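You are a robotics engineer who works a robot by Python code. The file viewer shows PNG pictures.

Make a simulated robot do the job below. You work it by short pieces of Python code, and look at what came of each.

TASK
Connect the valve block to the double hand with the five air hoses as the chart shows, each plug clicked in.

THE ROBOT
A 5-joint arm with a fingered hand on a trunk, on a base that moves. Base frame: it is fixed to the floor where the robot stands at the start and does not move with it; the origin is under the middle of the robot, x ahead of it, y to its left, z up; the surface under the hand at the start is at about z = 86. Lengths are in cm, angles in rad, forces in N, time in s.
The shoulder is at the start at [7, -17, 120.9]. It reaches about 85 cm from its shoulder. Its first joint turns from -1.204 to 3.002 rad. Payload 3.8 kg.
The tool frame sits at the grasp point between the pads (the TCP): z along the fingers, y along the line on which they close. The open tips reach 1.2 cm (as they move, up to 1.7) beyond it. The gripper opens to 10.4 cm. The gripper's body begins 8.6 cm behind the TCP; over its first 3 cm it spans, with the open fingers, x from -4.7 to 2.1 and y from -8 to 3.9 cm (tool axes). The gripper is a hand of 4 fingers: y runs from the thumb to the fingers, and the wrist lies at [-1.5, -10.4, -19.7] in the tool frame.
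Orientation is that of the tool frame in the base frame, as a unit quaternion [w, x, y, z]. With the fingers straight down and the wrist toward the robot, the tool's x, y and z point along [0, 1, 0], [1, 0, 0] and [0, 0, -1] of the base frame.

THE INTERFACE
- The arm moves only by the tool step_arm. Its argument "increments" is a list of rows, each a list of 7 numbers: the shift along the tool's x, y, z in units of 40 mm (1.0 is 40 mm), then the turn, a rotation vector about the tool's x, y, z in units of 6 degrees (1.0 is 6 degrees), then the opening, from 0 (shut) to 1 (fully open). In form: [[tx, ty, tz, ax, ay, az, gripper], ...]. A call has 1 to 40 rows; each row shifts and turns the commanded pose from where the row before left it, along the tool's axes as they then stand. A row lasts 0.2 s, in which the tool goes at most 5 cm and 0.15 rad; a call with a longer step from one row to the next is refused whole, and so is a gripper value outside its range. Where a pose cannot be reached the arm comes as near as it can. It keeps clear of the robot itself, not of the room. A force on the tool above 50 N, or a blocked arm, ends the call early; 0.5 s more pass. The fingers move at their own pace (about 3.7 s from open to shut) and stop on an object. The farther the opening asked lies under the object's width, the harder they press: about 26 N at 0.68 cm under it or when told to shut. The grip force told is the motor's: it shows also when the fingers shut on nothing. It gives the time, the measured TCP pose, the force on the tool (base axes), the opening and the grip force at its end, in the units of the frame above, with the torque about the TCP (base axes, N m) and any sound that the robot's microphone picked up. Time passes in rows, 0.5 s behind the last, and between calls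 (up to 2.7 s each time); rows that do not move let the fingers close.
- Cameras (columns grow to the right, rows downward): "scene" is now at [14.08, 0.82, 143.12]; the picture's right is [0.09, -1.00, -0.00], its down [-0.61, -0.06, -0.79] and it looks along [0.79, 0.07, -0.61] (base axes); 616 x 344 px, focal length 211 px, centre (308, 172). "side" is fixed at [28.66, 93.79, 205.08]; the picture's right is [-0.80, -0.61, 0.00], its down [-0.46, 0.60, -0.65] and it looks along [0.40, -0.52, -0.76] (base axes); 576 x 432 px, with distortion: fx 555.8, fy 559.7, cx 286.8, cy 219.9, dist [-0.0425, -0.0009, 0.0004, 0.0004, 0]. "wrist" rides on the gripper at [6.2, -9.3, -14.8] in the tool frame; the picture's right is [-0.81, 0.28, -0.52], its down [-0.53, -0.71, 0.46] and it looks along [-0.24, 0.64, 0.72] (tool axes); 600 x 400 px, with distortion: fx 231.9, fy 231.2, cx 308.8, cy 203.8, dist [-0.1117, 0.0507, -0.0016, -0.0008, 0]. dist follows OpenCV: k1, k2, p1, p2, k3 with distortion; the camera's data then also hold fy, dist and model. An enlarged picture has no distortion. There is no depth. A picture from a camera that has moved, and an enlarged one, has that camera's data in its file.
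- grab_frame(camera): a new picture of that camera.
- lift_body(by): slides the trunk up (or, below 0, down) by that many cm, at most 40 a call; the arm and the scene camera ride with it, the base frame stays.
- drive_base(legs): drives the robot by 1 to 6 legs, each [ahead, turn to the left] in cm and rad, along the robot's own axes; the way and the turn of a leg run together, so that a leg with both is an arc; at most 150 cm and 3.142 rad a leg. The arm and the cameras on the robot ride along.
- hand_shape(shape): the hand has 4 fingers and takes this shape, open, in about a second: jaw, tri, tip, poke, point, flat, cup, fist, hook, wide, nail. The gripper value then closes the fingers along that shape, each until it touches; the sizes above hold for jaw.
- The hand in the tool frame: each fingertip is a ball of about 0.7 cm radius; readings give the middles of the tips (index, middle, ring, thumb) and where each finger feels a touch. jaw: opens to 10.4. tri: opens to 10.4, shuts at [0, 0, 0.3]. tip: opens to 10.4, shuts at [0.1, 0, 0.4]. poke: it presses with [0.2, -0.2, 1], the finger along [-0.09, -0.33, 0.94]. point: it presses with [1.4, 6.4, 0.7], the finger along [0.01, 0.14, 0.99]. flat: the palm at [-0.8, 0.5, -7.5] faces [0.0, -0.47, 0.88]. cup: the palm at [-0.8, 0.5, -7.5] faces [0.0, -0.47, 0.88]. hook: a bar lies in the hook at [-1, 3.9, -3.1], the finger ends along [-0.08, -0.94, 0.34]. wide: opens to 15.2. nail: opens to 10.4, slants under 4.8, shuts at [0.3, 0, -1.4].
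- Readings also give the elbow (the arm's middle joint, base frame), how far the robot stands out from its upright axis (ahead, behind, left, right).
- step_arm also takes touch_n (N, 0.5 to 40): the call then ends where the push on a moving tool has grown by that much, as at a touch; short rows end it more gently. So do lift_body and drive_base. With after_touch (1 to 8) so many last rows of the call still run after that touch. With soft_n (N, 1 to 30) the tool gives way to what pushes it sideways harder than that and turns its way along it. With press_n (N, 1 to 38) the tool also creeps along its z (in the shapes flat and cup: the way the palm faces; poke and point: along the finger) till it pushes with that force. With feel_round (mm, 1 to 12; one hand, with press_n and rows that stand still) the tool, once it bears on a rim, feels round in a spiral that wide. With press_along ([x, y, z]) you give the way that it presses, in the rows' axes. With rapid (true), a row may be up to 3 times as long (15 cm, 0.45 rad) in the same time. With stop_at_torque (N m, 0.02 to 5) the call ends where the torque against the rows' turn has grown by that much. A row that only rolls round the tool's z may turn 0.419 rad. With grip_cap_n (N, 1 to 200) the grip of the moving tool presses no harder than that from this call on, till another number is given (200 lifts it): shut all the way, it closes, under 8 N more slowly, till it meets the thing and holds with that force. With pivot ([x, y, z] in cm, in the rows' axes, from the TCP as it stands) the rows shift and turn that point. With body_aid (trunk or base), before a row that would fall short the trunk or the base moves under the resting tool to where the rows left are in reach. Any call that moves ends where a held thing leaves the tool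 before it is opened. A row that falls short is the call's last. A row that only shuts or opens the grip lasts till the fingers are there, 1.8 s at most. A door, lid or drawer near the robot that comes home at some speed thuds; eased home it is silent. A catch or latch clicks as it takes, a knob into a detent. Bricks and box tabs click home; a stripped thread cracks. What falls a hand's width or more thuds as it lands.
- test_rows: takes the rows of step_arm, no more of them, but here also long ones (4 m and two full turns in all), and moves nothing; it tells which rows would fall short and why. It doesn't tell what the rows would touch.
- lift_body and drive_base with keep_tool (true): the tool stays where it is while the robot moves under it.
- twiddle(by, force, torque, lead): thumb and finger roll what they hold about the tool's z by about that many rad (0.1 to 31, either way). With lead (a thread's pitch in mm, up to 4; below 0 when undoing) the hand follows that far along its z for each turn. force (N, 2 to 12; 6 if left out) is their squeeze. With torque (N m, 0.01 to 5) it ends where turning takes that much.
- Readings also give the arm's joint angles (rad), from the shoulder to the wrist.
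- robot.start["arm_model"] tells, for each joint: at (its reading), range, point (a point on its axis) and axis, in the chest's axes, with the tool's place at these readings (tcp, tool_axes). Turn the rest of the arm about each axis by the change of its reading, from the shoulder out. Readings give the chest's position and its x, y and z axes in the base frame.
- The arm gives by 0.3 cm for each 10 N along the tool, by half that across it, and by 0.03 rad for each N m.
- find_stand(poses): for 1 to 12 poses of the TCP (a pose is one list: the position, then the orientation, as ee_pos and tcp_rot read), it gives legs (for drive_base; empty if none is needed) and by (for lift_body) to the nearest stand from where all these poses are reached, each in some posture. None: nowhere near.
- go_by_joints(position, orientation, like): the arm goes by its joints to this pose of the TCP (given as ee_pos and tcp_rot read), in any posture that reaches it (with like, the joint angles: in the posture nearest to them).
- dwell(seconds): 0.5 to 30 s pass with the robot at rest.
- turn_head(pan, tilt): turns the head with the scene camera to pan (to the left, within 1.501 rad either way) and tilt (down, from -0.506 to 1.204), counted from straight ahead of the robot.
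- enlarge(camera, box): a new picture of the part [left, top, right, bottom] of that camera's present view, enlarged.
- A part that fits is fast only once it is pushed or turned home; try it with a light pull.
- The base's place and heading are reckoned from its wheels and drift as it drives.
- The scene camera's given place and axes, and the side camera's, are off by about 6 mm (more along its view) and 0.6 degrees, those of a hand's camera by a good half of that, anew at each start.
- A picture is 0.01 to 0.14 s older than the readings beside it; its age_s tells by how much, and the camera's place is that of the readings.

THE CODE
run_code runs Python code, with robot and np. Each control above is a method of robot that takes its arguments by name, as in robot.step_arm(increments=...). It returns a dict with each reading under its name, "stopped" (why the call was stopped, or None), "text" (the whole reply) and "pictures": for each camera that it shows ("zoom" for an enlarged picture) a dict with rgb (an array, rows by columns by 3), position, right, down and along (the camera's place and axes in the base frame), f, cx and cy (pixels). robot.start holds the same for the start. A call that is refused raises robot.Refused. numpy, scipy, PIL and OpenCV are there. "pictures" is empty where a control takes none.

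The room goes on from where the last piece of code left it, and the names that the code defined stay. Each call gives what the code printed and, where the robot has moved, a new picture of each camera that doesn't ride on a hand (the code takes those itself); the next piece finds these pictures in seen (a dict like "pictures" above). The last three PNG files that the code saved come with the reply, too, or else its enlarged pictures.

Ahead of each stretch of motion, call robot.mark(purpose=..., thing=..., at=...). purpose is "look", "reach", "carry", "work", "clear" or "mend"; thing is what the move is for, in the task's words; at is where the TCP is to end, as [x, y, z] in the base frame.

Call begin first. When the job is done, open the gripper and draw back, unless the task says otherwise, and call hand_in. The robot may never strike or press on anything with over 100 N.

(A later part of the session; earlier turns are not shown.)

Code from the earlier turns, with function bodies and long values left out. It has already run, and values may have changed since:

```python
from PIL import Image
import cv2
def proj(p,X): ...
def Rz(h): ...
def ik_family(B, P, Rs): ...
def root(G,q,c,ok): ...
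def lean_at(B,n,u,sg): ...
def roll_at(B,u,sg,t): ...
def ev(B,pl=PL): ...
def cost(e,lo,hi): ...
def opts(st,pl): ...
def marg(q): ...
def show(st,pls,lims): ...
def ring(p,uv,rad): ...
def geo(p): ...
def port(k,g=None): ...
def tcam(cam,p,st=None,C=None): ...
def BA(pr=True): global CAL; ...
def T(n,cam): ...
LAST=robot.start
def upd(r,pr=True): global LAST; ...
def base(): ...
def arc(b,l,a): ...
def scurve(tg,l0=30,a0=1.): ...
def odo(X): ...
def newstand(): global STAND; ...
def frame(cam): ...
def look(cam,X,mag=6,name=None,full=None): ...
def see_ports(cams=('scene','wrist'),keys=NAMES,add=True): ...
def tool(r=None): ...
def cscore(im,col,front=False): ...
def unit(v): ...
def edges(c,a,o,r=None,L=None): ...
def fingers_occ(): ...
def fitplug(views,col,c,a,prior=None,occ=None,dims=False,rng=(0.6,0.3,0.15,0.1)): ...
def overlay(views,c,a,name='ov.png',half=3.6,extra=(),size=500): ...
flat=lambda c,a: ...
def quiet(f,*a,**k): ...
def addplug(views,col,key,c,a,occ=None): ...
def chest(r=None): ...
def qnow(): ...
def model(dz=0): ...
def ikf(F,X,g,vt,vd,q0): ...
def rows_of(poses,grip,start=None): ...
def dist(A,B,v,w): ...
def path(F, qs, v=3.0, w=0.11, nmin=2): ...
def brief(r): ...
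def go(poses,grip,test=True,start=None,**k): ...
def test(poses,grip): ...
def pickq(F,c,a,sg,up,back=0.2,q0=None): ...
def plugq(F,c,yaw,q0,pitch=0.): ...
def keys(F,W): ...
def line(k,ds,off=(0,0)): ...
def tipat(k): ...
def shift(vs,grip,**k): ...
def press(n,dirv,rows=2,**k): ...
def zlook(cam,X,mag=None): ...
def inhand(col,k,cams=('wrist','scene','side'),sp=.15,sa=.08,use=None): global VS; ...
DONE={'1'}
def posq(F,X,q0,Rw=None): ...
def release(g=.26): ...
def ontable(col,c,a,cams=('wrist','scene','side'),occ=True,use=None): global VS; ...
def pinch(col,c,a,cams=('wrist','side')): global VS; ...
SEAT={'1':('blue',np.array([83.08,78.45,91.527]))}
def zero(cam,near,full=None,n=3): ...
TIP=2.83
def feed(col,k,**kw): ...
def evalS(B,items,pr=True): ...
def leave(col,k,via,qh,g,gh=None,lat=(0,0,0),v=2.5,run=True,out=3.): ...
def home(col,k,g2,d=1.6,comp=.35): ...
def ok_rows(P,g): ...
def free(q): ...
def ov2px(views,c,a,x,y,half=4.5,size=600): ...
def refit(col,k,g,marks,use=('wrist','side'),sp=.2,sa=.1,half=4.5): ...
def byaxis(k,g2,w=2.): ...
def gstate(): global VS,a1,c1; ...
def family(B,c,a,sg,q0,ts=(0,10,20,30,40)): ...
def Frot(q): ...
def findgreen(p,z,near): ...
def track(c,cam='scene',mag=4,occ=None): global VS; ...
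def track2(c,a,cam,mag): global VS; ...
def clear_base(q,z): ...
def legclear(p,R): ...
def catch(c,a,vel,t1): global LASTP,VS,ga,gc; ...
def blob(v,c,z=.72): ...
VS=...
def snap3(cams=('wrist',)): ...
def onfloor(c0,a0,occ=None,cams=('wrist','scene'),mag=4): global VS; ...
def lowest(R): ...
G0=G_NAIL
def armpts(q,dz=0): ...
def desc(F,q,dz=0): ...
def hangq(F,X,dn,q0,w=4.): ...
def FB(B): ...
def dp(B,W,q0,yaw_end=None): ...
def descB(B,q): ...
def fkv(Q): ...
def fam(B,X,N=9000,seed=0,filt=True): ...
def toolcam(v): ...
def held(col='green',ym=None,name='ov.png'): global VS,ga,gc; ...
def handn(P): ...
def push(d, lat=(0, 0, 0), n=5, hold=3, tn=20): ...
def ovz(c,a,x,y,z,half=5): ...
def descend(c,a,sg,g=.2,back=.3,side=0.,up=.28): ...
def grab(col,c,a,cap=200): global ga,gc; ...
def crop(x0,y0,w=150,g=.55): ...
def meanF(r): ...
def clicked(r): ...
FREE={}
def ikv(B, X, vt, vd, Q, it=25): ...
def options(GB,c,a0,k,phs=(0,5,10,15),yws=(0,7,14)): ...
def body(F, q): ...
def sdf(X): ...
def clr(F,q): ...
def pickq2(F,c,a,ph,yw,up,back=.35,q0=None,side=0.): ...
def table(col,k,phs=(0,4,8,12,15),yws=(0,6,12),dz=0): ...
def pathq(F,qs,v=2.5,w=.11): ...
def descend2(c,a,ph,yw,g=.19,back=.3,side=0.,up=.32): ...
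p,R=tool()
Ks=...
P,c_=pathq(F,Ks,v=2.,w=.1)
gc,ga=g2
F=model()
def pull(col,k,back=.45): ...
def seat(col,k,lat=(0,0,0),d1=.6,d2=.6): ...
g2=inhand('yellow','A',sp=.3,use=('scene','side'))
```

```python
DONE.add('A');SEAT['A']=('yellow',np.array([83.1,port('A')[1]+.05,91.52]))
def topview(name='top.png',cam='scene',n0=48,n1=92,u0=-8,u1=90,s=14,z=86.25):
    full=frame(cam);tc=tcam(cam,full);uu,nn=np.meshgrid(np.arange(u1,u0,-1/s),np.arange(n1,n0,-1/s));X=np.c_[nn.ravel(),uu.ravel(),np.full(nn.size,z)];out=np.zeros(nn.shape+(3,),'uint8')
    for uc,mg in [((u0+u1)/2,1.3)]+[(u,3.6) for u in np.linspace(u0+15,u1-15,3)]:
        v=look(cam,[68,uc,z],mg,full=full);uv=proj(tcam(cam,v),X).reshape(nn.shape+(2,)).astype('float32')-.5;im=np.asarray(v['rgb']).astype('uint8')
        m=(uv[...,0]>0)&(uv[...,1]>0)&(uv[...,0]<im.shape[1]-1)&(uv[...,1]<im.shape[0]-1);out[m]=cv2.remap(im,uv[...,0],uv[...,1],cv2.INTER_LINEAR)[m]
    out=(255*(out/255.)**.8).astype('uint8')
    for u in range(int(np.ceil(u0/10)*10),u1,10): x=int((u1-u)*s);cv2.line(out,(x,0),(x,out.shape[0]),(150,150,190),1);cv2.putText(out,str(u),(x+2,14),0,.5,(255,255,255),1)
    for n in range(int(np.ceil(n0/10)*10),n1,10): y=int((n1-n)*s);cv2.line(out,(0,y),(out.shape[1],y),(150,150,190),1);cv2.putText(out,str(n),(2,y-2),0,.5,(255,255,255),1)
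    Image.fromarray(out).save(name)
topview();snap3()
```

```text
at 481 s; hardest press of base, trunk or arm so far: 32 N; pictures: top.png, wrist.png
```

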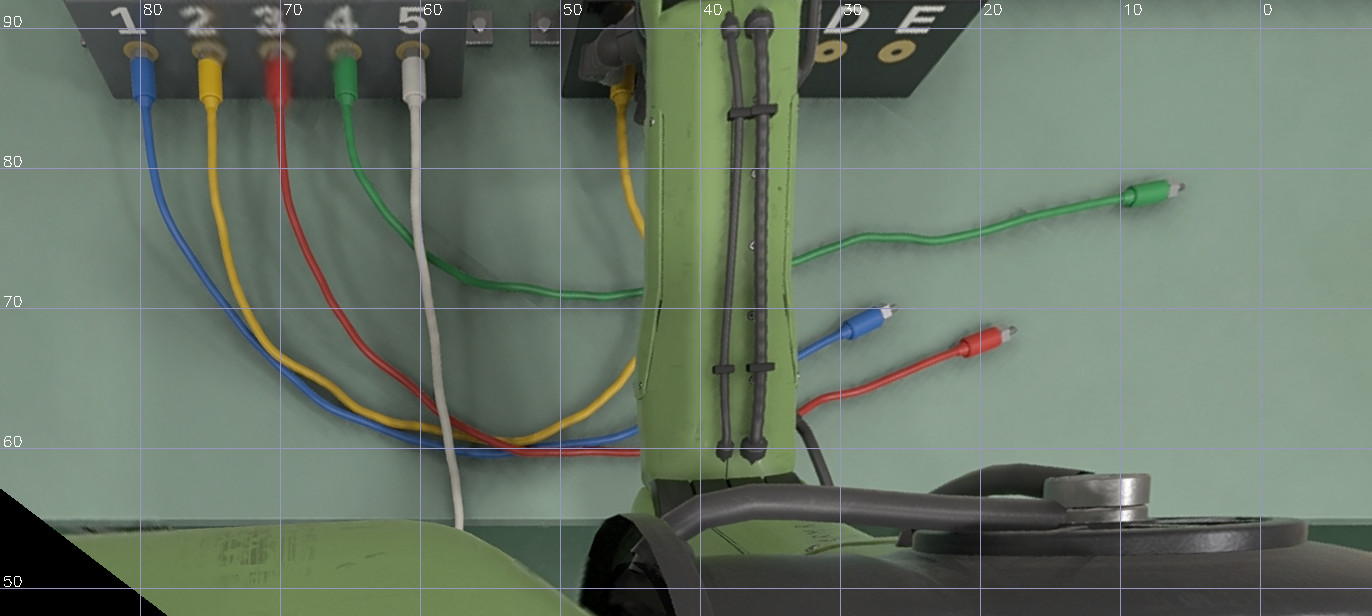

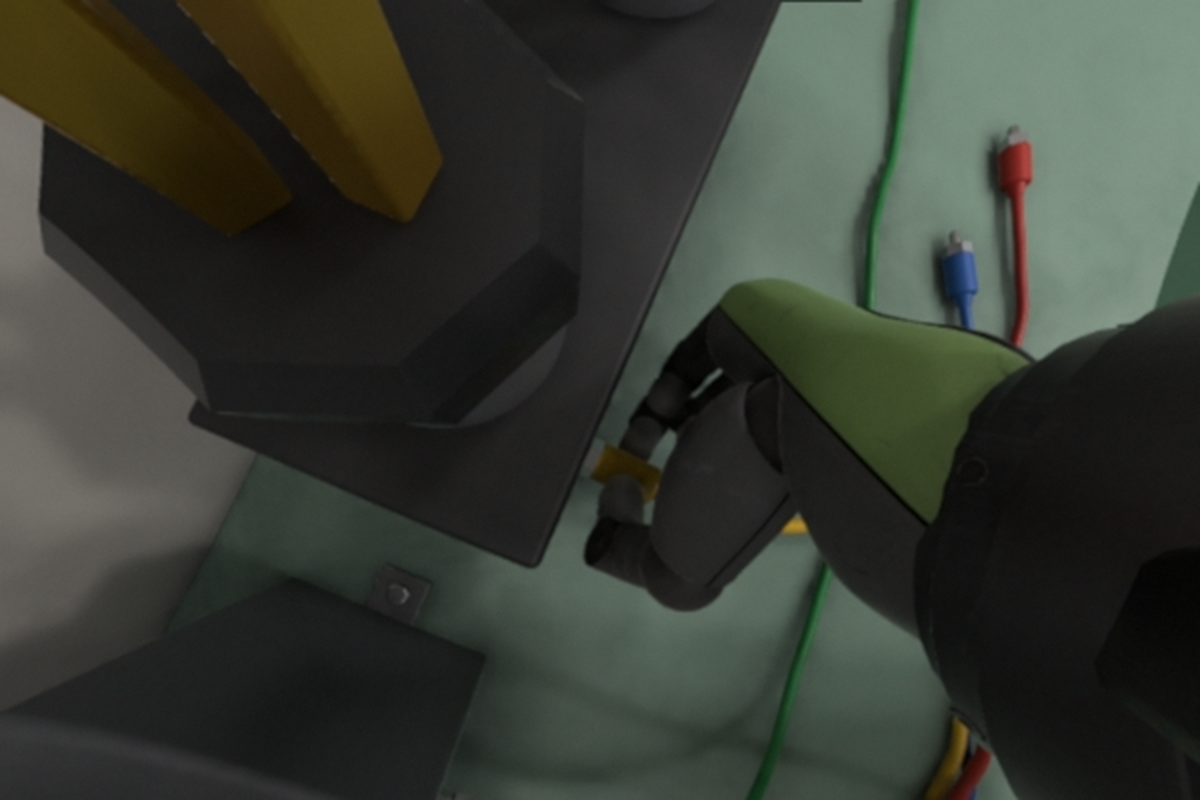

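```python
def refree(col,c0,a0,cams=('scene',)):
    global VS
    VS=[look(cm,c0,6 if cm!='wrist' else 4) for cm in cams];FREE[col]=fitplug(VS,col,np.array(c0,float),unit(np.array(a0,float)),lambda c,a:[(c[2]-86.69)/.01,a[2]/.005]);return FREE[col]
refree('green',*FREE['green']);refree('blue',(68.6,28.5,86.69),(.4,-.9,0));refree('red',(67.3,20.3,86.69),(.35,-.93,0))
for dz in (0,-3):
    print('dz',dz)
    for col,k in (('green','B'),('blue','C'),('red','E')): print(col);table(col,k,phs=(0,4,8,12,15),yws=(0,10),dz=dz)
Image.new('RGB',(8,8)).save('x.png')
```

```text
green c [77.97   8.482 86.69 ] a [ 0.194 -0.981 -0.001] r,L 0.724 2.330 [('scene', 39, 0.025)]
blue c [68.765 28.599 86.69 ] a [ 0.436 -0.9   -0.   ] r,L 0.725 2.330 [('scene', 39, 0.003)]
red c [67.402 20.281 86.69 ] a [ 0.352 -0.936 -0.001] r,L 0.724 2.330 [('scene', 39, 0.015)]
dz 0
green
12 10 [ 0.56  0.57  0.58 -1.42  2.57] lean 17 (7.0, 4) e3 0.00 | ins [ 0.14  0.19  1.7  -1.61  1.78] 0.00 roll 28 (1.3, 10)
15 0 [ 0.6   0.56  0.51 -1.41  2.76] lean 21 (7.5, 1) e3 0.00 | ins [ 0.11  0.2   1.73 -1.55  1.82] 0.00 roll 28 (1.4, 10)
15 10 [ 0.45  0.57  0.76 -1.42  2.7 ] lean 24 (7.1, 0) e3 0.00 | ins [ 0.08  0.2   1.75 -1.51  1.86] 0.00 roll 29 (1.4, 10)
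blue
8 10 [ 0.03  0.37  1.59 -1.98  2.53] lean 6 (6.3, 4) e3 0.69 | ins [ 0.24  0.26  1.57 -1.73  1.62] 0.00 roll 22 (0.5, 4)
12 0 [ 0.    0.36  1.62 -1.95  2.78] lean 13 (8.5, 4) e3 0.37 | ins [ 0.17  0.27  1.64 -1.64  1.71] 0.00 roll 22 (1.3, 11)
12 10 [-0.03  0.38  1.66 -1.91  2.6 ] lean 11 (8.1, 4) e3 0.00 | ins [ 0.19  0.27  1.62 -1.67  1.68] 0.00 roll 22 (1.2, 11)
15 0 [-0.03  0.36  1.66 -1.9   2.82] lean 16 (9.6, 4) e3 0.00 | ins [ 0.15  0.27  1.67 -1.6   1.74] 0.00 roll 23 (1.3, 11)
15 10 [-0.07  0.38  1.71 -1.85  2.66] lean 14 (9.4, 4) e3 0.00 | ins [ 0.16  0.27  1.65 -1.63  1.72] 0.00 roll 23 (1.3, 11)
red
0 0 [ 0.12  0.47  1.34 -1.98  2.73] lean 14 (7.4, 0) e3 0.88 | ins [ 0.16  0.42  1.57 -1.54  1.7 ] 0.00 roll 14 (1.3, 11)
0 10 [ 0.07  0.49  1.39 -1.95  2.56] lean 10 (7.0, 4) e3 0.24 | ins [ 0.2   0.42  1.53 -1.59  1.64] 0.00 roll 14 (1.1, 4)
4 0 [ 0.06  0.48  1.42 -1.93  2.81] lean 18 (9.0, 4) e3 0.06 | ins [ 0.12  0.43  1.6  -1.48  1.76] 0.00 roll 14 (1.3, 10)
4 10 [ 0.01  0.5   1.48 -1.89  2.65] lean 15 (8.7, 4) e3 0.00 | ins [ 0.14  0.43  1.58 -1.52  1.72] 0.00 roll 14 (1.3, 10)
8 0 [ 0.    0.48  1.48 -1.88  2.88] lean 22 (10.4, 4) e3 0.00 | ins [ 0.08  0.44  1.63 -1.42  1.82] 0.00 roll 14 (1.4, 10)
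8 10 [-0.05  0.5   1.55 -1.82  2.74] lean 20 (10.3, 4) e3 0.00 | ins [ 0.1   0.44  1.61 -1.45  1.79] 0.00 roll 14 (1.4, 10)
12 0 [-0.04  0.49  1.54 -1.82  2.96] lean 25 (11.7, 4) e3 0.00 | ins [ 0.05  0.45  1.64 -1.37  1.87] 0.00 roll 15 (1.4, 10)
12 10 [-0.11  0.51  1.6  -1.75  2.82] lean 24 (11.9, 4) e3 0.00 | ins [ 0.06  0.44  1.64 -1.39  1.85] 0.00 roll 14 (1.4, 10)
15 10 [-0.14  0.52  1.64 -1.7   2.88] lean 26 (13.0, 4) e3 0.00 | ins [ 0.04  0.45  1.65 -1.35  1.89] 0.00 roll 15 (1.4, 10)
dz -3
green
8 10 [ 0.67  0.6   0.49 -1.54  2.42] lean 10 (5.0, 4) e3 0.00 | ins [ 0.23  0.2   1.72 -1.81  1.68] 0.00 roll 26 (0.4, 4)
12 0 [ 0.58  0.58  0.64 -1.57  2.73] lean 20 (6.9, 0) e3 0.00 | ins [ 0.13  0.2   1.81 -1.67  1.81] 0.00 roll 28 (1.4, 10)
12 10 [ 0.45  0.59  0.85 -1.56  2.65] lean 22 (6.7, 0) e3 0.00 | ins [ 0.11  0.21  1.82 -1.63  1.84] 0.00 roll 28 (1.4, 10)
15 0 [ 0.49  0.58  0.79 -1.57  2.84] lean 25 (6.4, 0) e3 0.00 | ins [ 0.08  0.21  1.84 -1.59  1.88] 0.00 roll 29 (1.4, 10)
15 10 [ 0.38  0.6   0.95 -1.54  2.75] lean 27 (6.4, 0) e3 0.00 | ins [ 0.07  0.21  1.85 -1.56  1.9 ] 0.00 roll 29 (1.4, 10)
blue
12 10 [-0.04  0.4   1.77 -2.    2.62] lean 13 (8.3, 4) e3 0.79 | ins [ 0.19  0.28  1.72 -1.75  1.7 ] 0.00 roll 22 (1.3, 11)
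15 0 [-0.04  0.38  1.77 -1.99  2.84] lean 17 (9.8, 4) e3 0.92 | ins [ 0.15  0.29  1.76 -1.68  1.76] 0.00 roll 22 (1.3, 10)
15 10 [-0.08  0.4   1.81 -1.94  2.68] lean 16 (9.7, 4) e3 0.12 | ins [ 0.16  0.29  1.75 -1.7   1.74] 0.00 roll 22 (1.3, 10)
red
4 10 [-0.02  0.52  1.6  -1.97  2.68] lean 18 (8.9, 4) e3 0.40 | ins [ 0.13  0.45  1.68 -1.58  1.75] 0.00 roll 13 (1.3, 10)
8 0 [-0.01  0.51  1.6  -1.97  2.9 ] lean 24 (10.4, 4) e3 0.52 | ins [ 0.07  0.47  1.73 -1.48  1.84] 0.00 roll 13 (1.4, 10)
8 10 [-0.07  0.53  1.66 -1.9   2.77] lean 22 (10.5, 4) e3 0.00 | ins [ 0.08  0.46  1.72 -1.51  1.82] 0.00 roll 13 (1.4, 10)
12 0 [-0.06  0.52  1.65 -1.91  2.98] lean 27 (11.8, 4) e3 0.00 | ins [ 0.04  0.47  1.74 -1.43  1.9 ] 0.00 roll 14 (1.4, 10)
12 10 [-0.13  0.54  1.71 -1.83  2.85] lean 26 (12.1, 4) e3 0.00 | ins [ 0.05  0.47  1.74 -1.45  1.88] 0.00 roll 13 (1.4, 10)
15 10 [-0.16  0.55  1.74 -1.78  2.92] lean 29 (13.2, 4) e3 0.00 | ins [ 0.02  0.48  1.75 -1.4   1.92] 0.00 roll 14 (1.4, 10)
at 481 s; hardest press of base, trunk or arm so far: 32 N; pictures: x.png
```

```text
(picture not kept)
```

```python
def reseat(k):
    col,X=SEAT[k];V=[look(cm,X) for cm in ('scene','side')]
    c1,a1=fitplug(V,col,X,[1,0,0],lambda c,a:[(c[2]-91.5)/.04,a[2]/.02],rng=(.3,.15,.1));print('seated',k,'tip-port',c1+a1*TIP-port(k))
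    if np.linalg.norm(c1-X)<.3: SEAT[k]=(col,c1)
cG,aG=FREE['green'];PH,YW=13,8
F=model();qh,e=pickq2(F,cG,aG,PH-1,YW,3.,.3);print(qh,e)
F,Kq=leave('yellow','A',(77.5,32,97.5),qh,.21,out=2.6)
P,c_=pathq(F,Kq+[qh],v=2.8,w=.12);assert c_>.8 and ok_rows(P,.19)
robot.mark(purpose='reach',thing='green air hose, free plug',at=odo(cG))
r=go(P,.21);reseat('A')
cG,aG=ontable('green',cG,aG,cams=('wrist','scene'))
```

```text
[ 0.481  0.591  0.794 -1.556  2.663] 2.419715679258141e-06
t 482.7 pinch [82.83  46.521 91.631] F [-0.316  0.436  0.1  ] gap 2.18 grip 0.0 stopped None
   mean force: [0.32, -0.43, 0.31] | fingertips: [[0.33, 1.76, -1.29], [-0.9, -0.32, -4.84], [-2.51, -0.66, -5.56], [0.26, -1.9, -1.57]] | joint angles: [0.18, 0.108, 0.0, 1.679, 0.0, -1.679, 1.758] | joints allow a turn about the tool's z of: [0.0, -0.349] | hardest press of base, trunk or arm so far: 32 N
rows 18 min clearance (1.4, 10) lowest 89.5
every row is in reach
t 486.9 pinch [77.9    8.671 89.433] F [-0.679 -0.171 -0.6  ] gap 2.17 grip 0.0 stopped None
   fingertips: [[0.33, 1.76, -1.29], [-0.91, -0.4, -4.75], [-2.52, -0.72, -5.49], [0.26, -1.9, -1.57]] | joint angles: [0.487, 0.59, 0.0, 0.771, 0.0, -1.541, 2.663] | joints allow a turn about the tool's z of: [0.0, 0.0] | hardest press of base, trunk or arm so far: 32 N
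   rows 18 err [ 0.024 -0.129 -0.305] [ 0.001  0.001 -0.003]
yellow c [83.124 46.517 91.484] a [ 1.    -0.025 -0.007] r,L 0.819 2.330 [('scene', 39, 0.019), ('side', 39, 0.013)]
seated A tip-port [ 0.953 -0.058 -0.053]
  zero wrist [0. 0. 0.]
  zero scene [ 0.003  0.021 -0.009]
green c [77.714  8.608 86.69 ] a [ 0.18  -0.984  0.   ] r,L 0.725 2.330 [('wrist', 21, 0.004), ('scene', 0, None)]
at 487 s; hardest press of base, trunk or arm so far: 32 N; pictures: scene, side, ov.png
```

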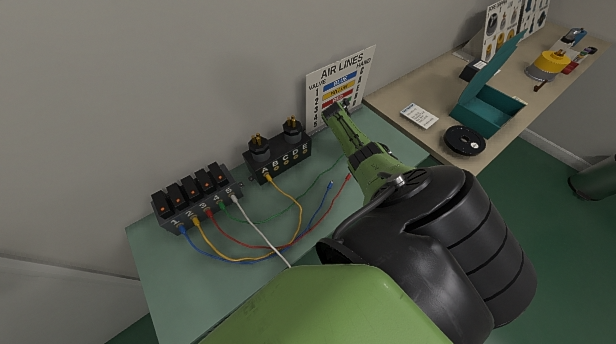

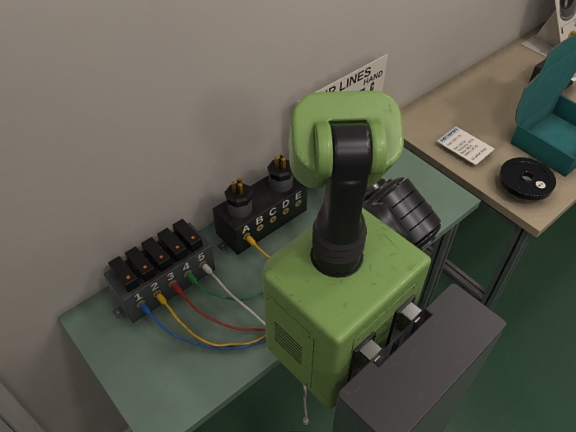

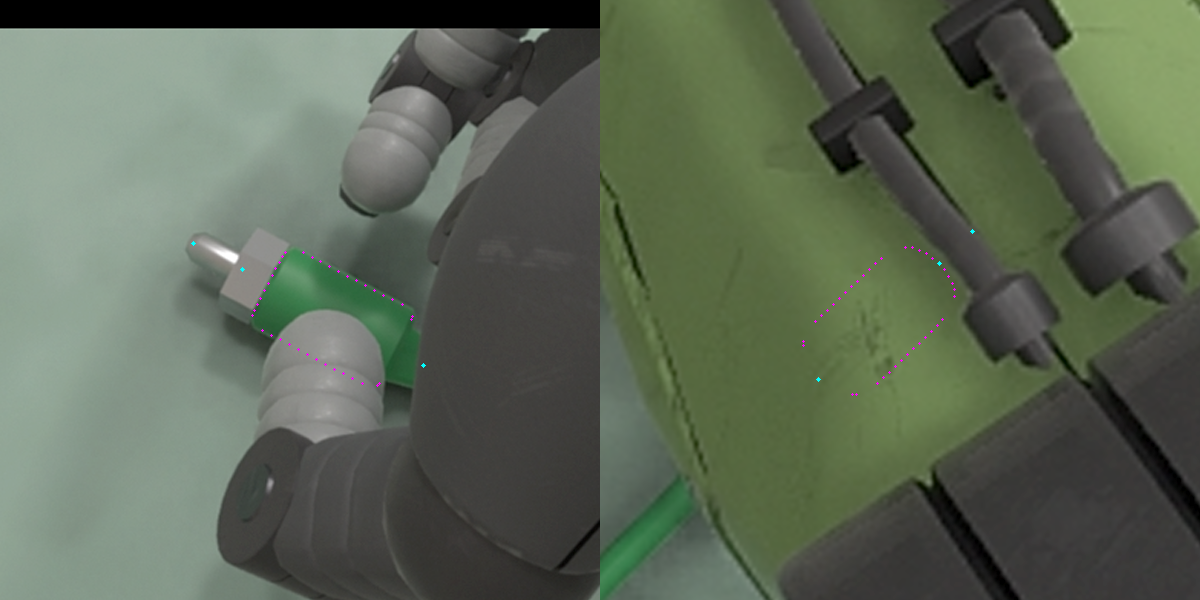

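```python
cG=np.array([77.78,8.58,86.69]);d_=descend2(cG,aG,PH,YW+1,g=.185,back=.35,side=.05,up=.36)
if d_[2]>-.58: grab('green',cG,Rz(np.radians(YW))@aG)
```

```text
ik [ 0.505  0.572  0.668 -1.443  2.66 ] 1.1454233520496381e-07 (7.4, 0)
every row is in reach
t 488.8 pinch [77.384  8.796 87.202] F [ 0.243 -0.145  1.   ] gap 1.9 grip 0.0 stopped stopped in row 6: the force on the tool changed by as much as was asked; the commanded pose now lies on the row's line, as far along as the tool got
   fingertips: [[0.29, 1.65, -1.38], [-0.91, -0.4, -4.75], [-2.52, -0.72, -5.49], [0.27, -1.76, -1.54]] | touch: [[-0.28, 3.45, -1.88], -, -, -] | joint angles: [0.487, 0.574, 0.0, 0.703, 0.0, -1.463, 2.667] | joints allow a turn about the tool's z of: [0.0, 0.0] | hardest press of base, trunk or arm so far: 32 N | stopped in row 6: the force on the tool changed by as much as was asked; the commanded pose now lies on the row's line, as far along as the tool got
   rows 6 err [-0.289 -0.124  0.153] [-0.008  0.002 -0.003]
plug from pinch 0.2836274704982397 -0.18211862151854108 -0.5115913886027954
t 490.3 pinch [77.396  8.789 87.172] F [-0.485 -0.122  1.8  ] gap 0.79 grip 11.2 stopped None
   mean force: [-0.08, 0.12, 0.6] | fingertips: [[0.21, 1.12, -1.28], [-0.93, -0.39, -5.58], [-2.49, -0.59, -6.27], [0.24, -1.27, -1.46]] | touch: [[0.2, 0.59, -0.88], -, -, [-0.06, -0.77, -0.91]] | joint angles: [0.489, 0.574, 0.0, 0.702, 0.0, -1.461, 2.667] | joints allow a turn about the tool's z of: [0.0, 0.0] | hardest press of base, trunk or arm so far: 32 N
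held [ 0.629 -0.045 -0.883] [0.956 0.012 0.293] lean 17 ahead 0.53 out 0.35
at 490 s; hardest press of base, trunk or arm so far: 32 N; pictures: scene, side, ov.png
```

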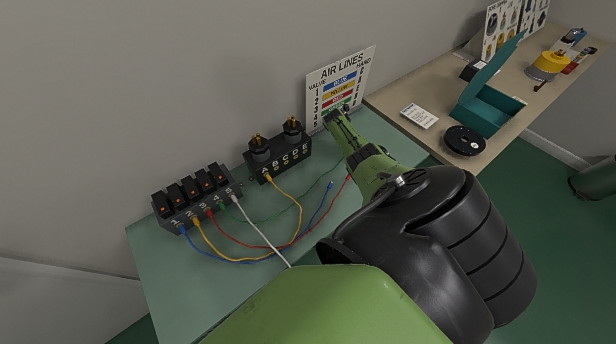

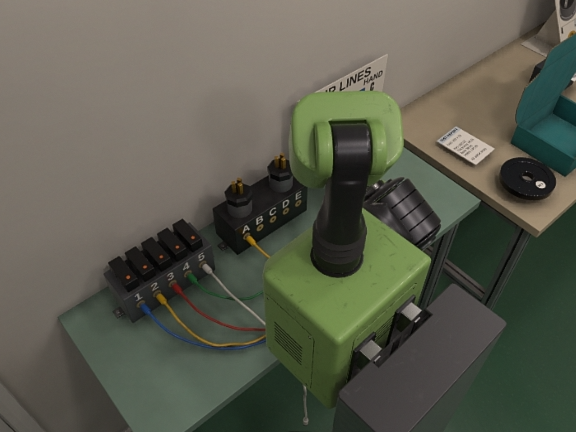

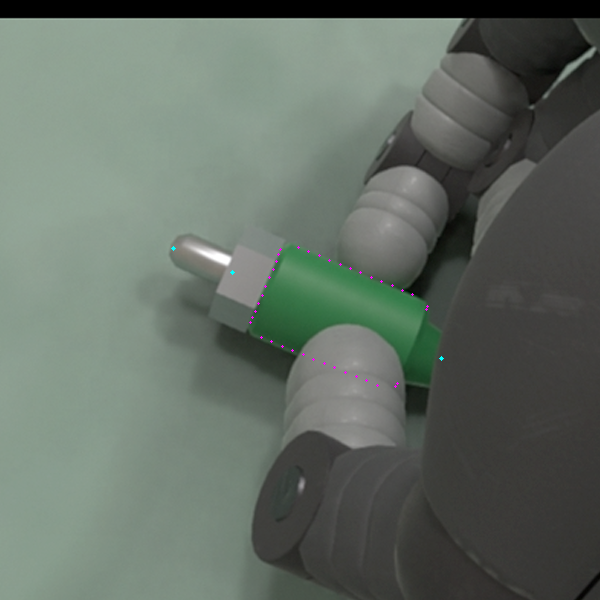

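```python
robot.mark(purpose='carry',thing='green air hose plug to hand port B',at=odo(port('B')-[4.3,0,0]))
F=model();p,R=tool();c=p+R@gc
Ks=[posq(F,p+R@G0+[0,0,2.2],qnow())]+keys(F,[((78.5,15,95),-48),((79,28,98),-20),((79.3,38.5,95),-6),(port('B')-[TIP+1.3,0,0],0)])
P,c_=pathq(F,Ks,v=1.7,w=.09);assert c_>1.5 and ok_rows(P,0.)
r=go(P,0.);held('green',name='ov0.png');g2=inhand('green','B')
```

```text
[ 0.266  0.596  1.384 -1.843  2.343] roll 7
[ 0.102  0.485  1.868 -1.891  2.056] roll 13
[ 0.047  0.288  1.93  -1.772  1.881] roll 23
[ 0.064  0.205  1.805 -1.632  1.779] roll 27
rows 27 min clearance (3.8, 11) lowest 87.4
every row is in reach
t 496.2 pinch [80.408 41.947 91.969] F [ 0.729 -0.848  0.1  ] gap 0.77 grip 12.1 stopped None
   fingertips: [[0.37, 1.1, -1.33], [-0.93, -0.21, -5.92], [-2.56, -0.42, -6.45], [0.24, -1.27, -1.46]] | touch: [[0.21, 0.65, -0.93], -, -, [0.16, -0.77, -1.03]] | joint angles: [0.059, 0.204, 0.0, 1.808, 0.0, -1.628, 1.778] | joints allow a turn about the tool's z of: [0.175, -0.524] | hardest press of base, trunk or arm so far: 32 N
   rows 27 err [0.113 0.134 0.082] [ 0.004 -0.001  0.003]
held [ 0.602 -0.051 -0.785] [0.941 0.005 0.337] lean 20 ahead 0.49 out 0.47
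  zero wrist [ 0.06   0.027 -0.006]
  zero scene [ 0.01   0.087 -0.049]
  zero side [0.004 0.001 0.002]
green c [80.797 42.257 91.567] a [ 1.     0.029 -0.003] r,L 0.724 2.330 [('wrist', 25, 0.004), ('scene', 10, 0.068), ('side', 10, 0.021)]
in tool [ 0.428 -0.138 -0.859] [ 0.952 -0.009  0.307] was [ 0.602 -0.051 -0.785] [0.941 0.005 0.337] 
 tip-port [-1.374  0.331  0.042]
at 496 s; hardest press of base, trunk or arm so far: 32 N; pictures: scene, side, ov0.png, ov.png
```

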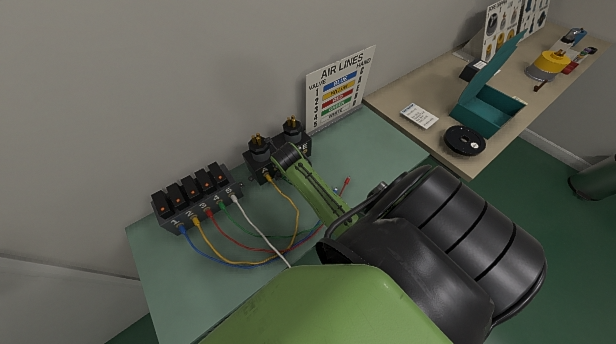

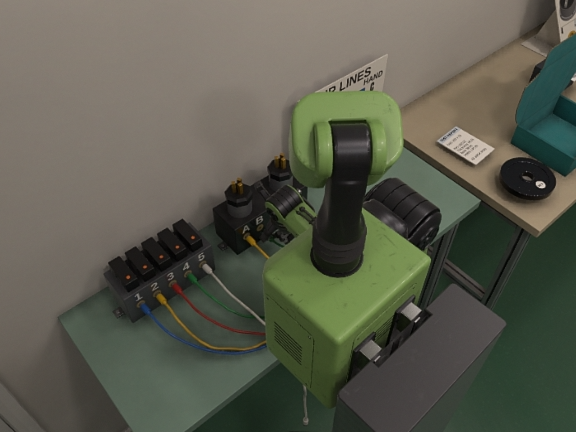

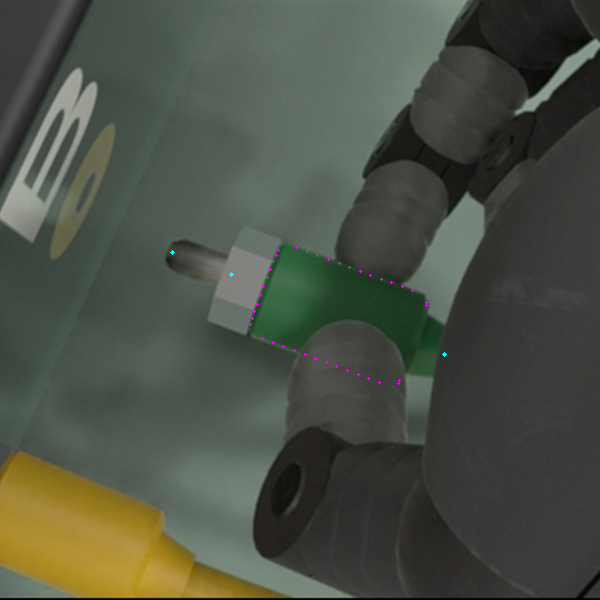

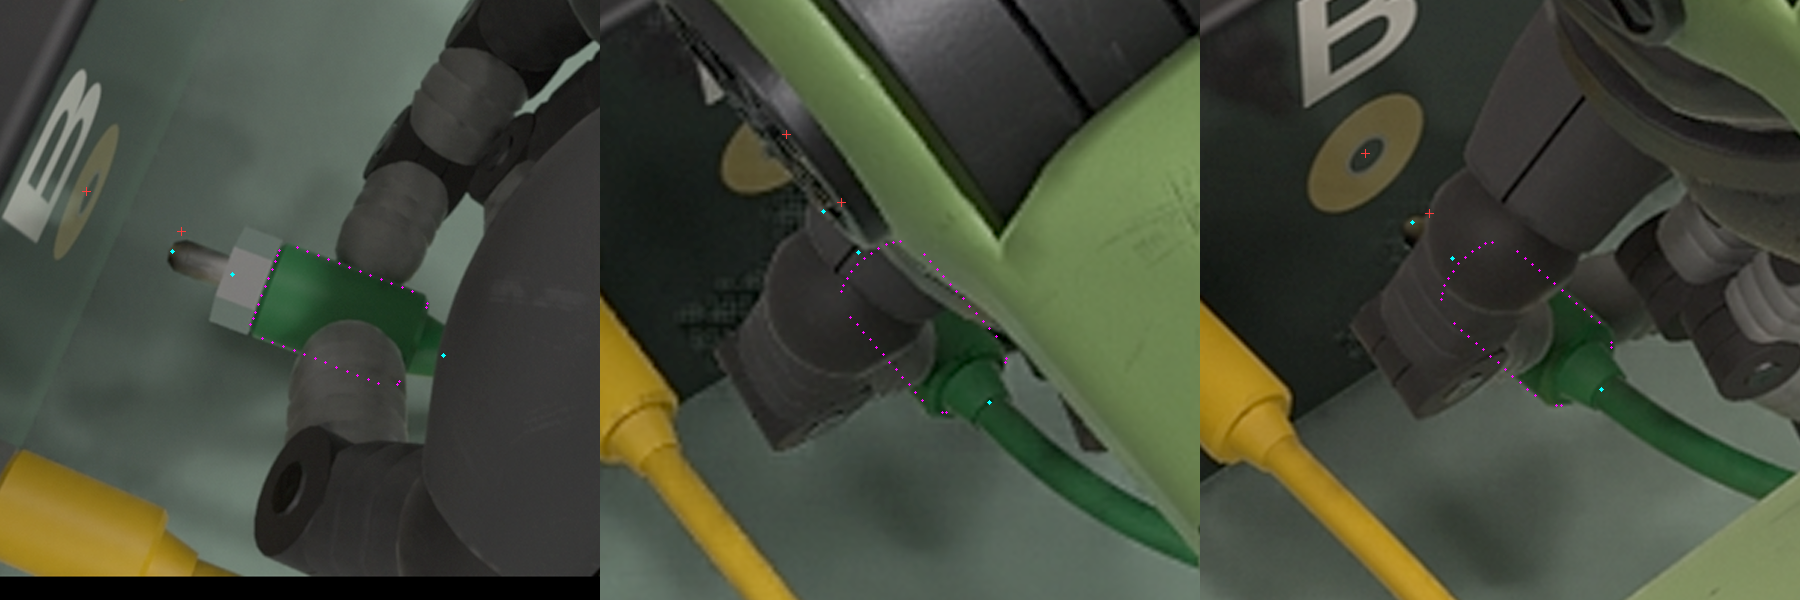

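```python
gc,ga=g2
g2=feed('green','B');print(meanF({'force':LAST['force']}))
```

```text
t 499.2 pinch [82.045 41.818 91.804] F [0.41 1.65 2.1 ] gap 0.8 grip 22.0 stopped stopped in row 11: the force on the tool changed by as much as was asked; the commanded pose now lies on the row's line, as far along as the tool got
   fingertips: [[0.35, 1.02, -1.39], [-0.93, -0.21, -5.92], [-2.56, -0.42, -6.45], [0.29, -1.39, -1.49]] | touch: [[-0.06, 0.49, -0.91], -, -, [0.32, -0.92, -1.04]] | joint angles: [0.112, 0.202, 0.0, 1.74, 0.0, -1.614, 1.794] | joints allow a turn about the tool's z of: [0.0, 0.0] | hardest press of base, trunk or arm so far: 32 N | stopped in row 11: the force on the tool changed by as much as was asked; the commanded pose now lies on the row's line, as far along as the tool got
   rows 11 err [-0.572  0.107 -0.114] [-0.004 -0.004  0.002]
tip by arm [ 0.275  0.118 -0.101]
yellow c [83.11  46.585 91.484] a [1.    0.001 0.   ] r,L 0.725 2.330 [('wrist', 39, 0.005)]
  zero wrist [-0.004 -0.07  -0.   ]
yellow c [83.163 46.51  91.484] a [0.997 0.076 0.   ] r,L 0.726 2.330 [('scene', 39, 0.064)]
  zero scene [-0.036  0.016 -0.   ]
yellow c [83.149 46.526 91.484] a [1.    0.022 0.   ] r,L 0.727 2.330 [('side', 39, 0.073)]
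  zero side [-0.026 -0.004 -0.   ]
green c [82.477 42.055 91.569] a [ 1.    -0.022 -0.   ] r,L 0.724 2.330 [('wrist', 26, 0.006), ('scene', 11, 0.022), ('side', 10, 0.016)]
in tool [ 0.512 -0.156 -1.014] [0.954 0.014 0.3  ] was [ 0.428 -0.138 -0.859] [ 0.952 -0.009  0.307] 
 tip-port [ 0.307 -0.013  0.05 ]
[0.41 1.65 2.1 ]
at 499 s; hardest press of base, trunk or arm so far: 32 N; pictures: scene, side, ov.png
```

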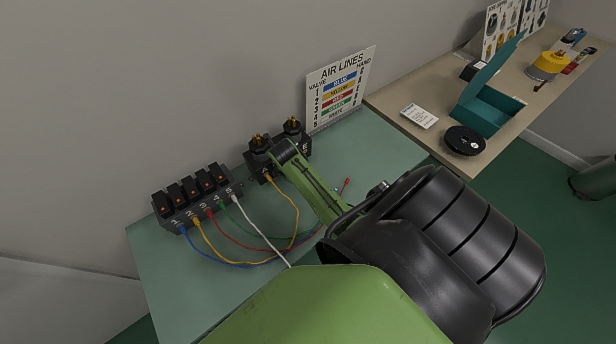

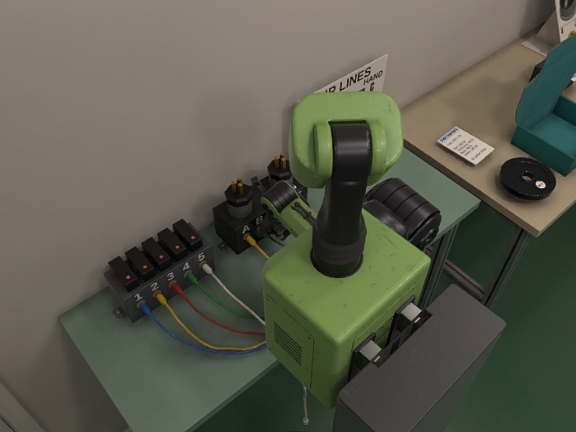

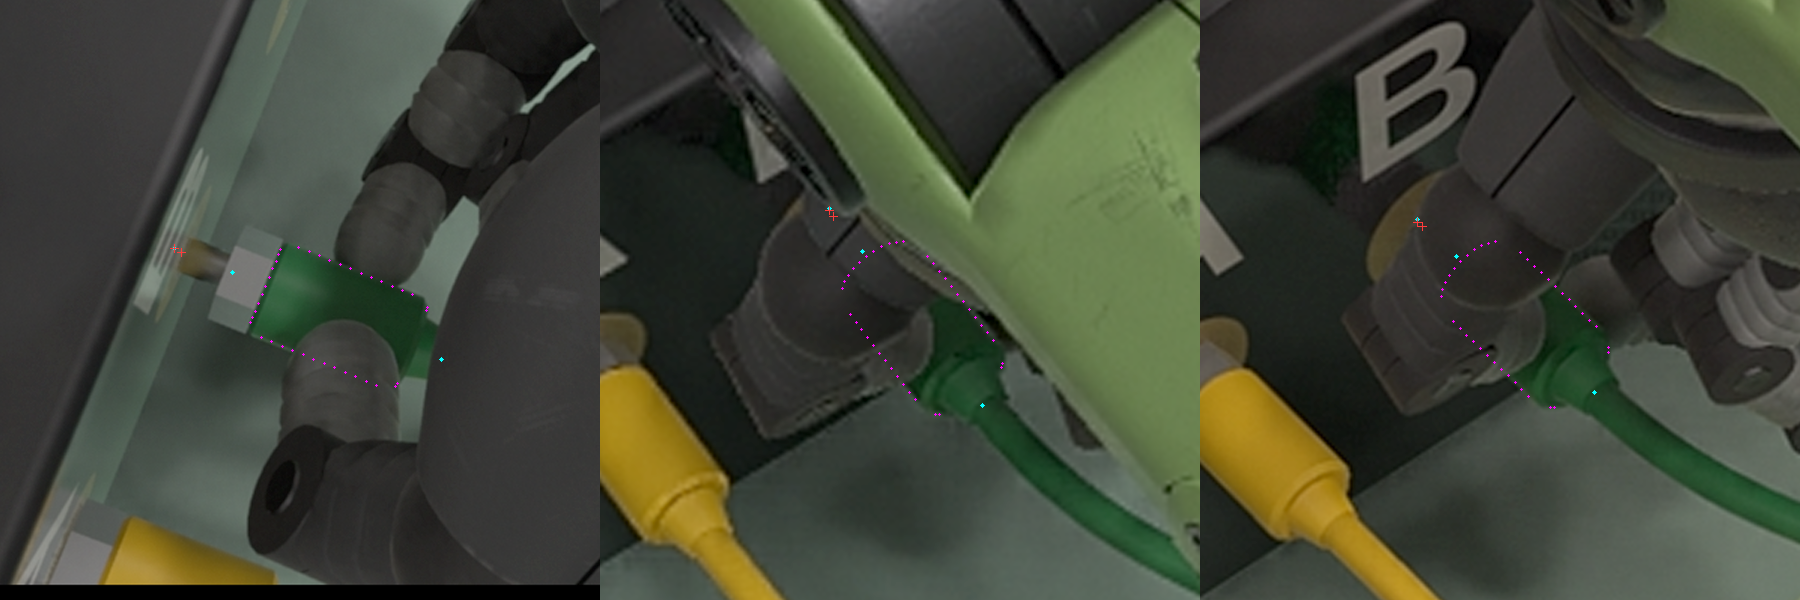

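```python
ok=seat('green','B',(0,0,0.02),d1=.65)
g2=inhand('green','B',sp=.3);topview()
```

```text
t 500.7 pinch [82.253 41.711 91.814] F [-9.365  2.391  1.8  ] gap 0.8 grip 26.4 stopped None
   mean force: [-7.38, 4.08, 1.31] | fingertips: [[0.42, 0.99, -1.37], [-0.93, -0.21, -5.92], [-2.56, -0.42, -6.45], [0.29, -1.39, -1.49]] | touch: [[0.07, 0.51, -0.89], -, -, [0.48, -0.88, -0.87]] | joint angles: [0.124, 0.201, 0.0, 1.724, 0.0, -1.614, 1.789] | joints allow a turn about the tool's z of: [0.0, -0.524] | hardest press of base, trunk or arm so far: 32 N
   rows 7 err [-0.449 -0.106 -0.011] [-0.     0.004  0.001]
   meanF table [-8.152  2.159  1.31 ] tool [-7.724 -2.47  -2.658]
t 502.3 pinch [82.752 41.753 91.802] F [-12.201   1.369   1.2  ] gap 0.85 grip 25.8 stopped None
   mean force: [-11.16, 4.31, 1.95] | fingertips: [[0.42, 0.99, -1.37], [-0.93, -0.21, -5.92], [-2.56, -0.42, -6.45], [0.13, -1.32, -1.47]] | touch: [[-0.06, 0.55, -0.9], -, -, [0.45, -0.9, -0.99]] | joint angles: [0.134, 0.199, 0.0, 1.709, 0.0, -1.611, 1.798] | joints allow a turn about the tool's z of: [0.0, 0.0] | hardest press of base, trunk or arm so far: 32 N
   rows 7 err [-0.096  0.01  -0.03 ] [ 0.001  0.    -0.008]
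   meanF table [-11.874   1.462   1.95 ] tool [-10.994  -2.042  -4.679]
no snap
yellow c [83.238 46.592 91.484] a [1.    0.003 0.   ] r,L 0.725 2.330 [('wrist', 39, 0.001)]
  zero wrist [-0.129 -0.045  0.   ]
yellow c [83.15  46.533 91.485] a [1.    0.031 0.   ] r,L 0.727 2.330 [('scene', 39, 0.073)]
  zero scene [-0.029 -0.01  -0.   ]
yellow c [83.15  46.525 91.484] a [1.    0.013 0.   ] r,L 0.727 2.330 [('side', 39, 0.066)]
  zero side [-0.028 -0.002 -0.   ]
green c [82.784 41.96  91.586] a [ 1.     0.028 -0.009] r,L 0.724 2.330 [('wrist', 25, 0.005), ('scene', 14, 0.018), ('side', 13, 0.005)]
in tool [ 0.14  -0.134 -1.167] [ 0.944 -0.033  0.329] was [ 0.428 -0.138 -0.859] [ 0.952 -0.009  0.307] 
 tip-port [0.612 0.031 0.041]
at 502 s; hardest press of base, trunk or arm so far: 32 N; pictures: scene, side, ov.png, top.png
```

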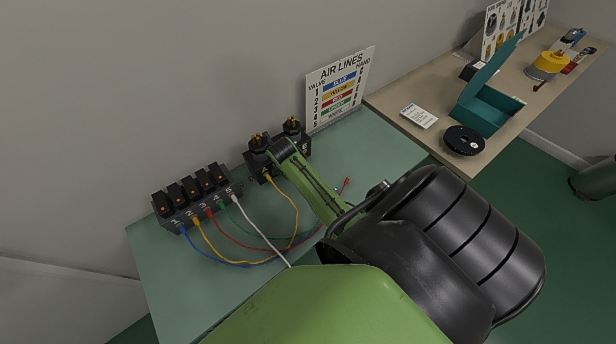

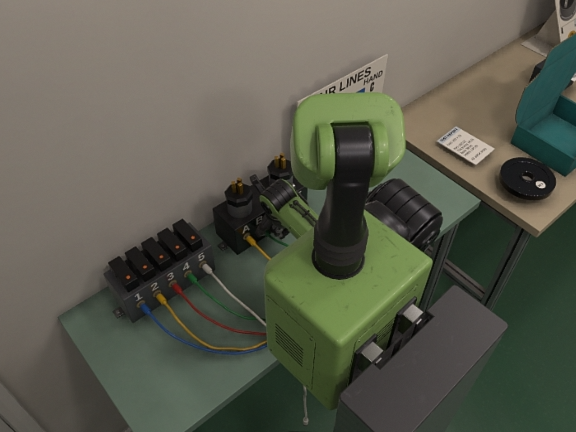

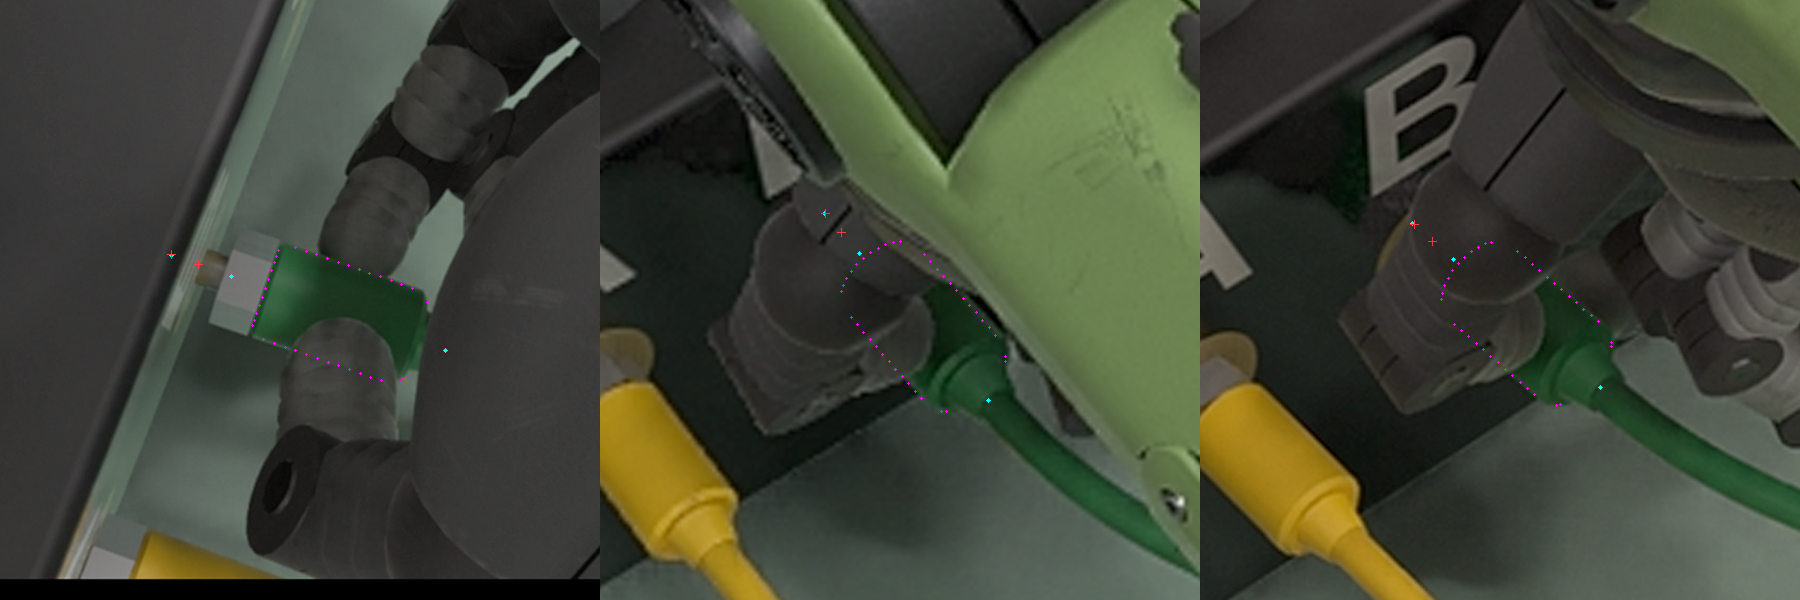

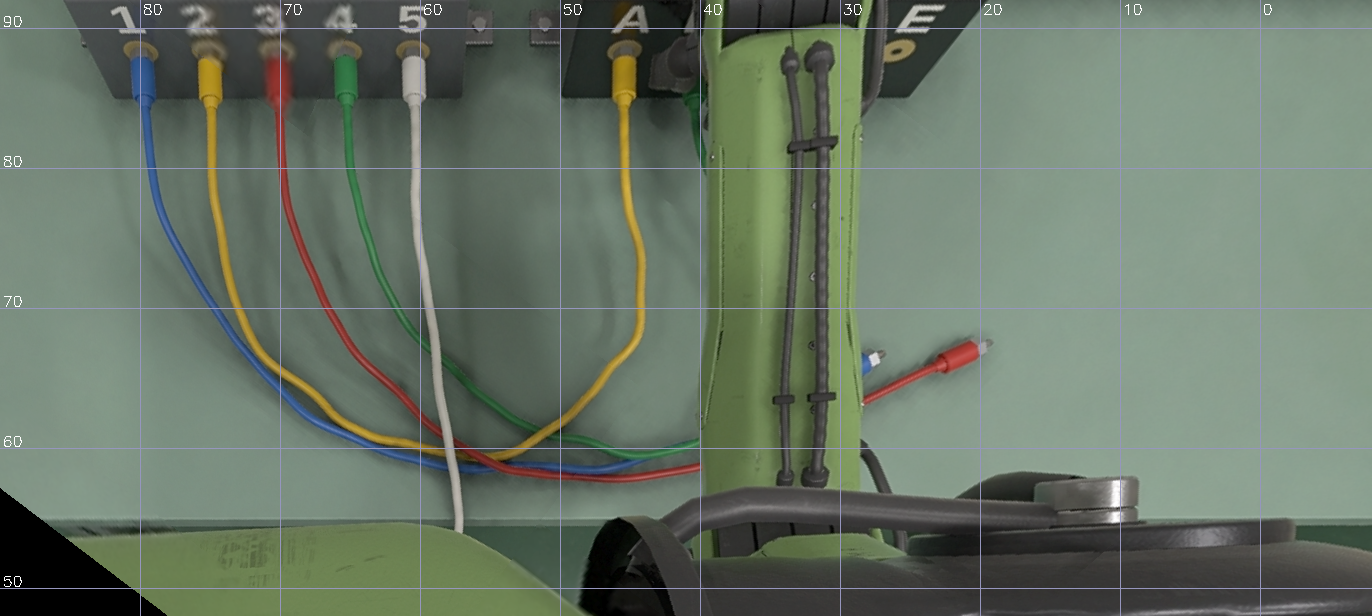

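```python
r=push(.45,np.array([0,.05,0]),n=4,hold=2)
if clicked(r): pull('green','B',0.)
g2=inhand('green','B',sp=.3);print(chest()[0])
```

```text
t 503.7 pinch [82.888 41.62  91.731] F [-14.119   3.259   2.8  ] gap 0.8 grip 26.1 stopped None
   mean force: [-12.68, 6.44, 1.97] | fingertips: [[0.42, 0.99, -1.37], [-0.93, -0.21, -5.92], [-2.56, -0.42, -6.45], [0.2, -1.35, -1.51]] | touch: [[0.04, 0.47, -0.89], -, -, [0.3, -1.0, -1.0]] | joint angles: [0.148, 0.197, 0.0, 1.689, 0.0, -1.606, 1.794] | joints allow a turn about the tool's z of: [0.0, -0.524] | heard: snap | hardest press of base, trunk or arm so far: 32 N
   rows 6 err [-0.314 -0.183 -0.071] [-0.     0.001 -0.002]
   meanF table [-13.867   3.157   1.97 ] tool [-13.152  -3.505  -4.568]
t 505.3 pinch [82.667 41.786 91.762] F [ 5.259  3.28  -0.2  ] gap 0.73 grip 25.8 stopped None
   mean force: [1.74, 2.35, 0.04] | fingertips: [[0.41, 1.05, -1.4], [-0.93, -0.21, -5.92], [-2.56, -0.42, -6.45], [0.44, -1.35, -1.38]] | touch: [[0.34, 0.51, -0.92], -, -, [0.61, -0.9, -1.06]] | joint angles: [0.122, 0.201, 0.0, 1.726, 0.0, -1.609, 1.796] | joints allow a turn about the tool's z of: [0.0, -0.349] | hardest press of base, trunk or arm so far: 32 N
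   pull [1.115 2.703 0.04 ]
yellow c [83.069 46.544 91.484] a [1.    0.002 0.   ] r,L 0.725 2.330 [('wrist', 39, 0.001)]
  zero wrist [ 0.046 -0.04   0.   ]
  zero scene [ 0.015  0.082 -0.043]
yellow c [83.15  46.525 91.484] a [1.    0.016 0.   ] r,L 0.727 2.330 [('side', 39, 0.073)]
  zero side [-0.027 -0.003 -0.   ]
green c [83.135 42.063 91.549] a [ 0.999 -0.027 -0.033] r,L 0.724 2.330 [('wrist', 26, 0.004), ('scene', 11, 0.068), ('side', 10, 0.016)]
in tool [ 0.544 -0.202 -1.003] [0.944 0.031 0.328] was [ 0.428 -0.138 -0.859] [ 0.952 -0.009  0.307] 
 tip-port [ 0.962 -0.02  -0.064]
[ 32.166  64.586 139.37 ]
at 505 s; hardest press of base, trunk or arm so far: 32 N; pictures: scene, side, ov.png
```

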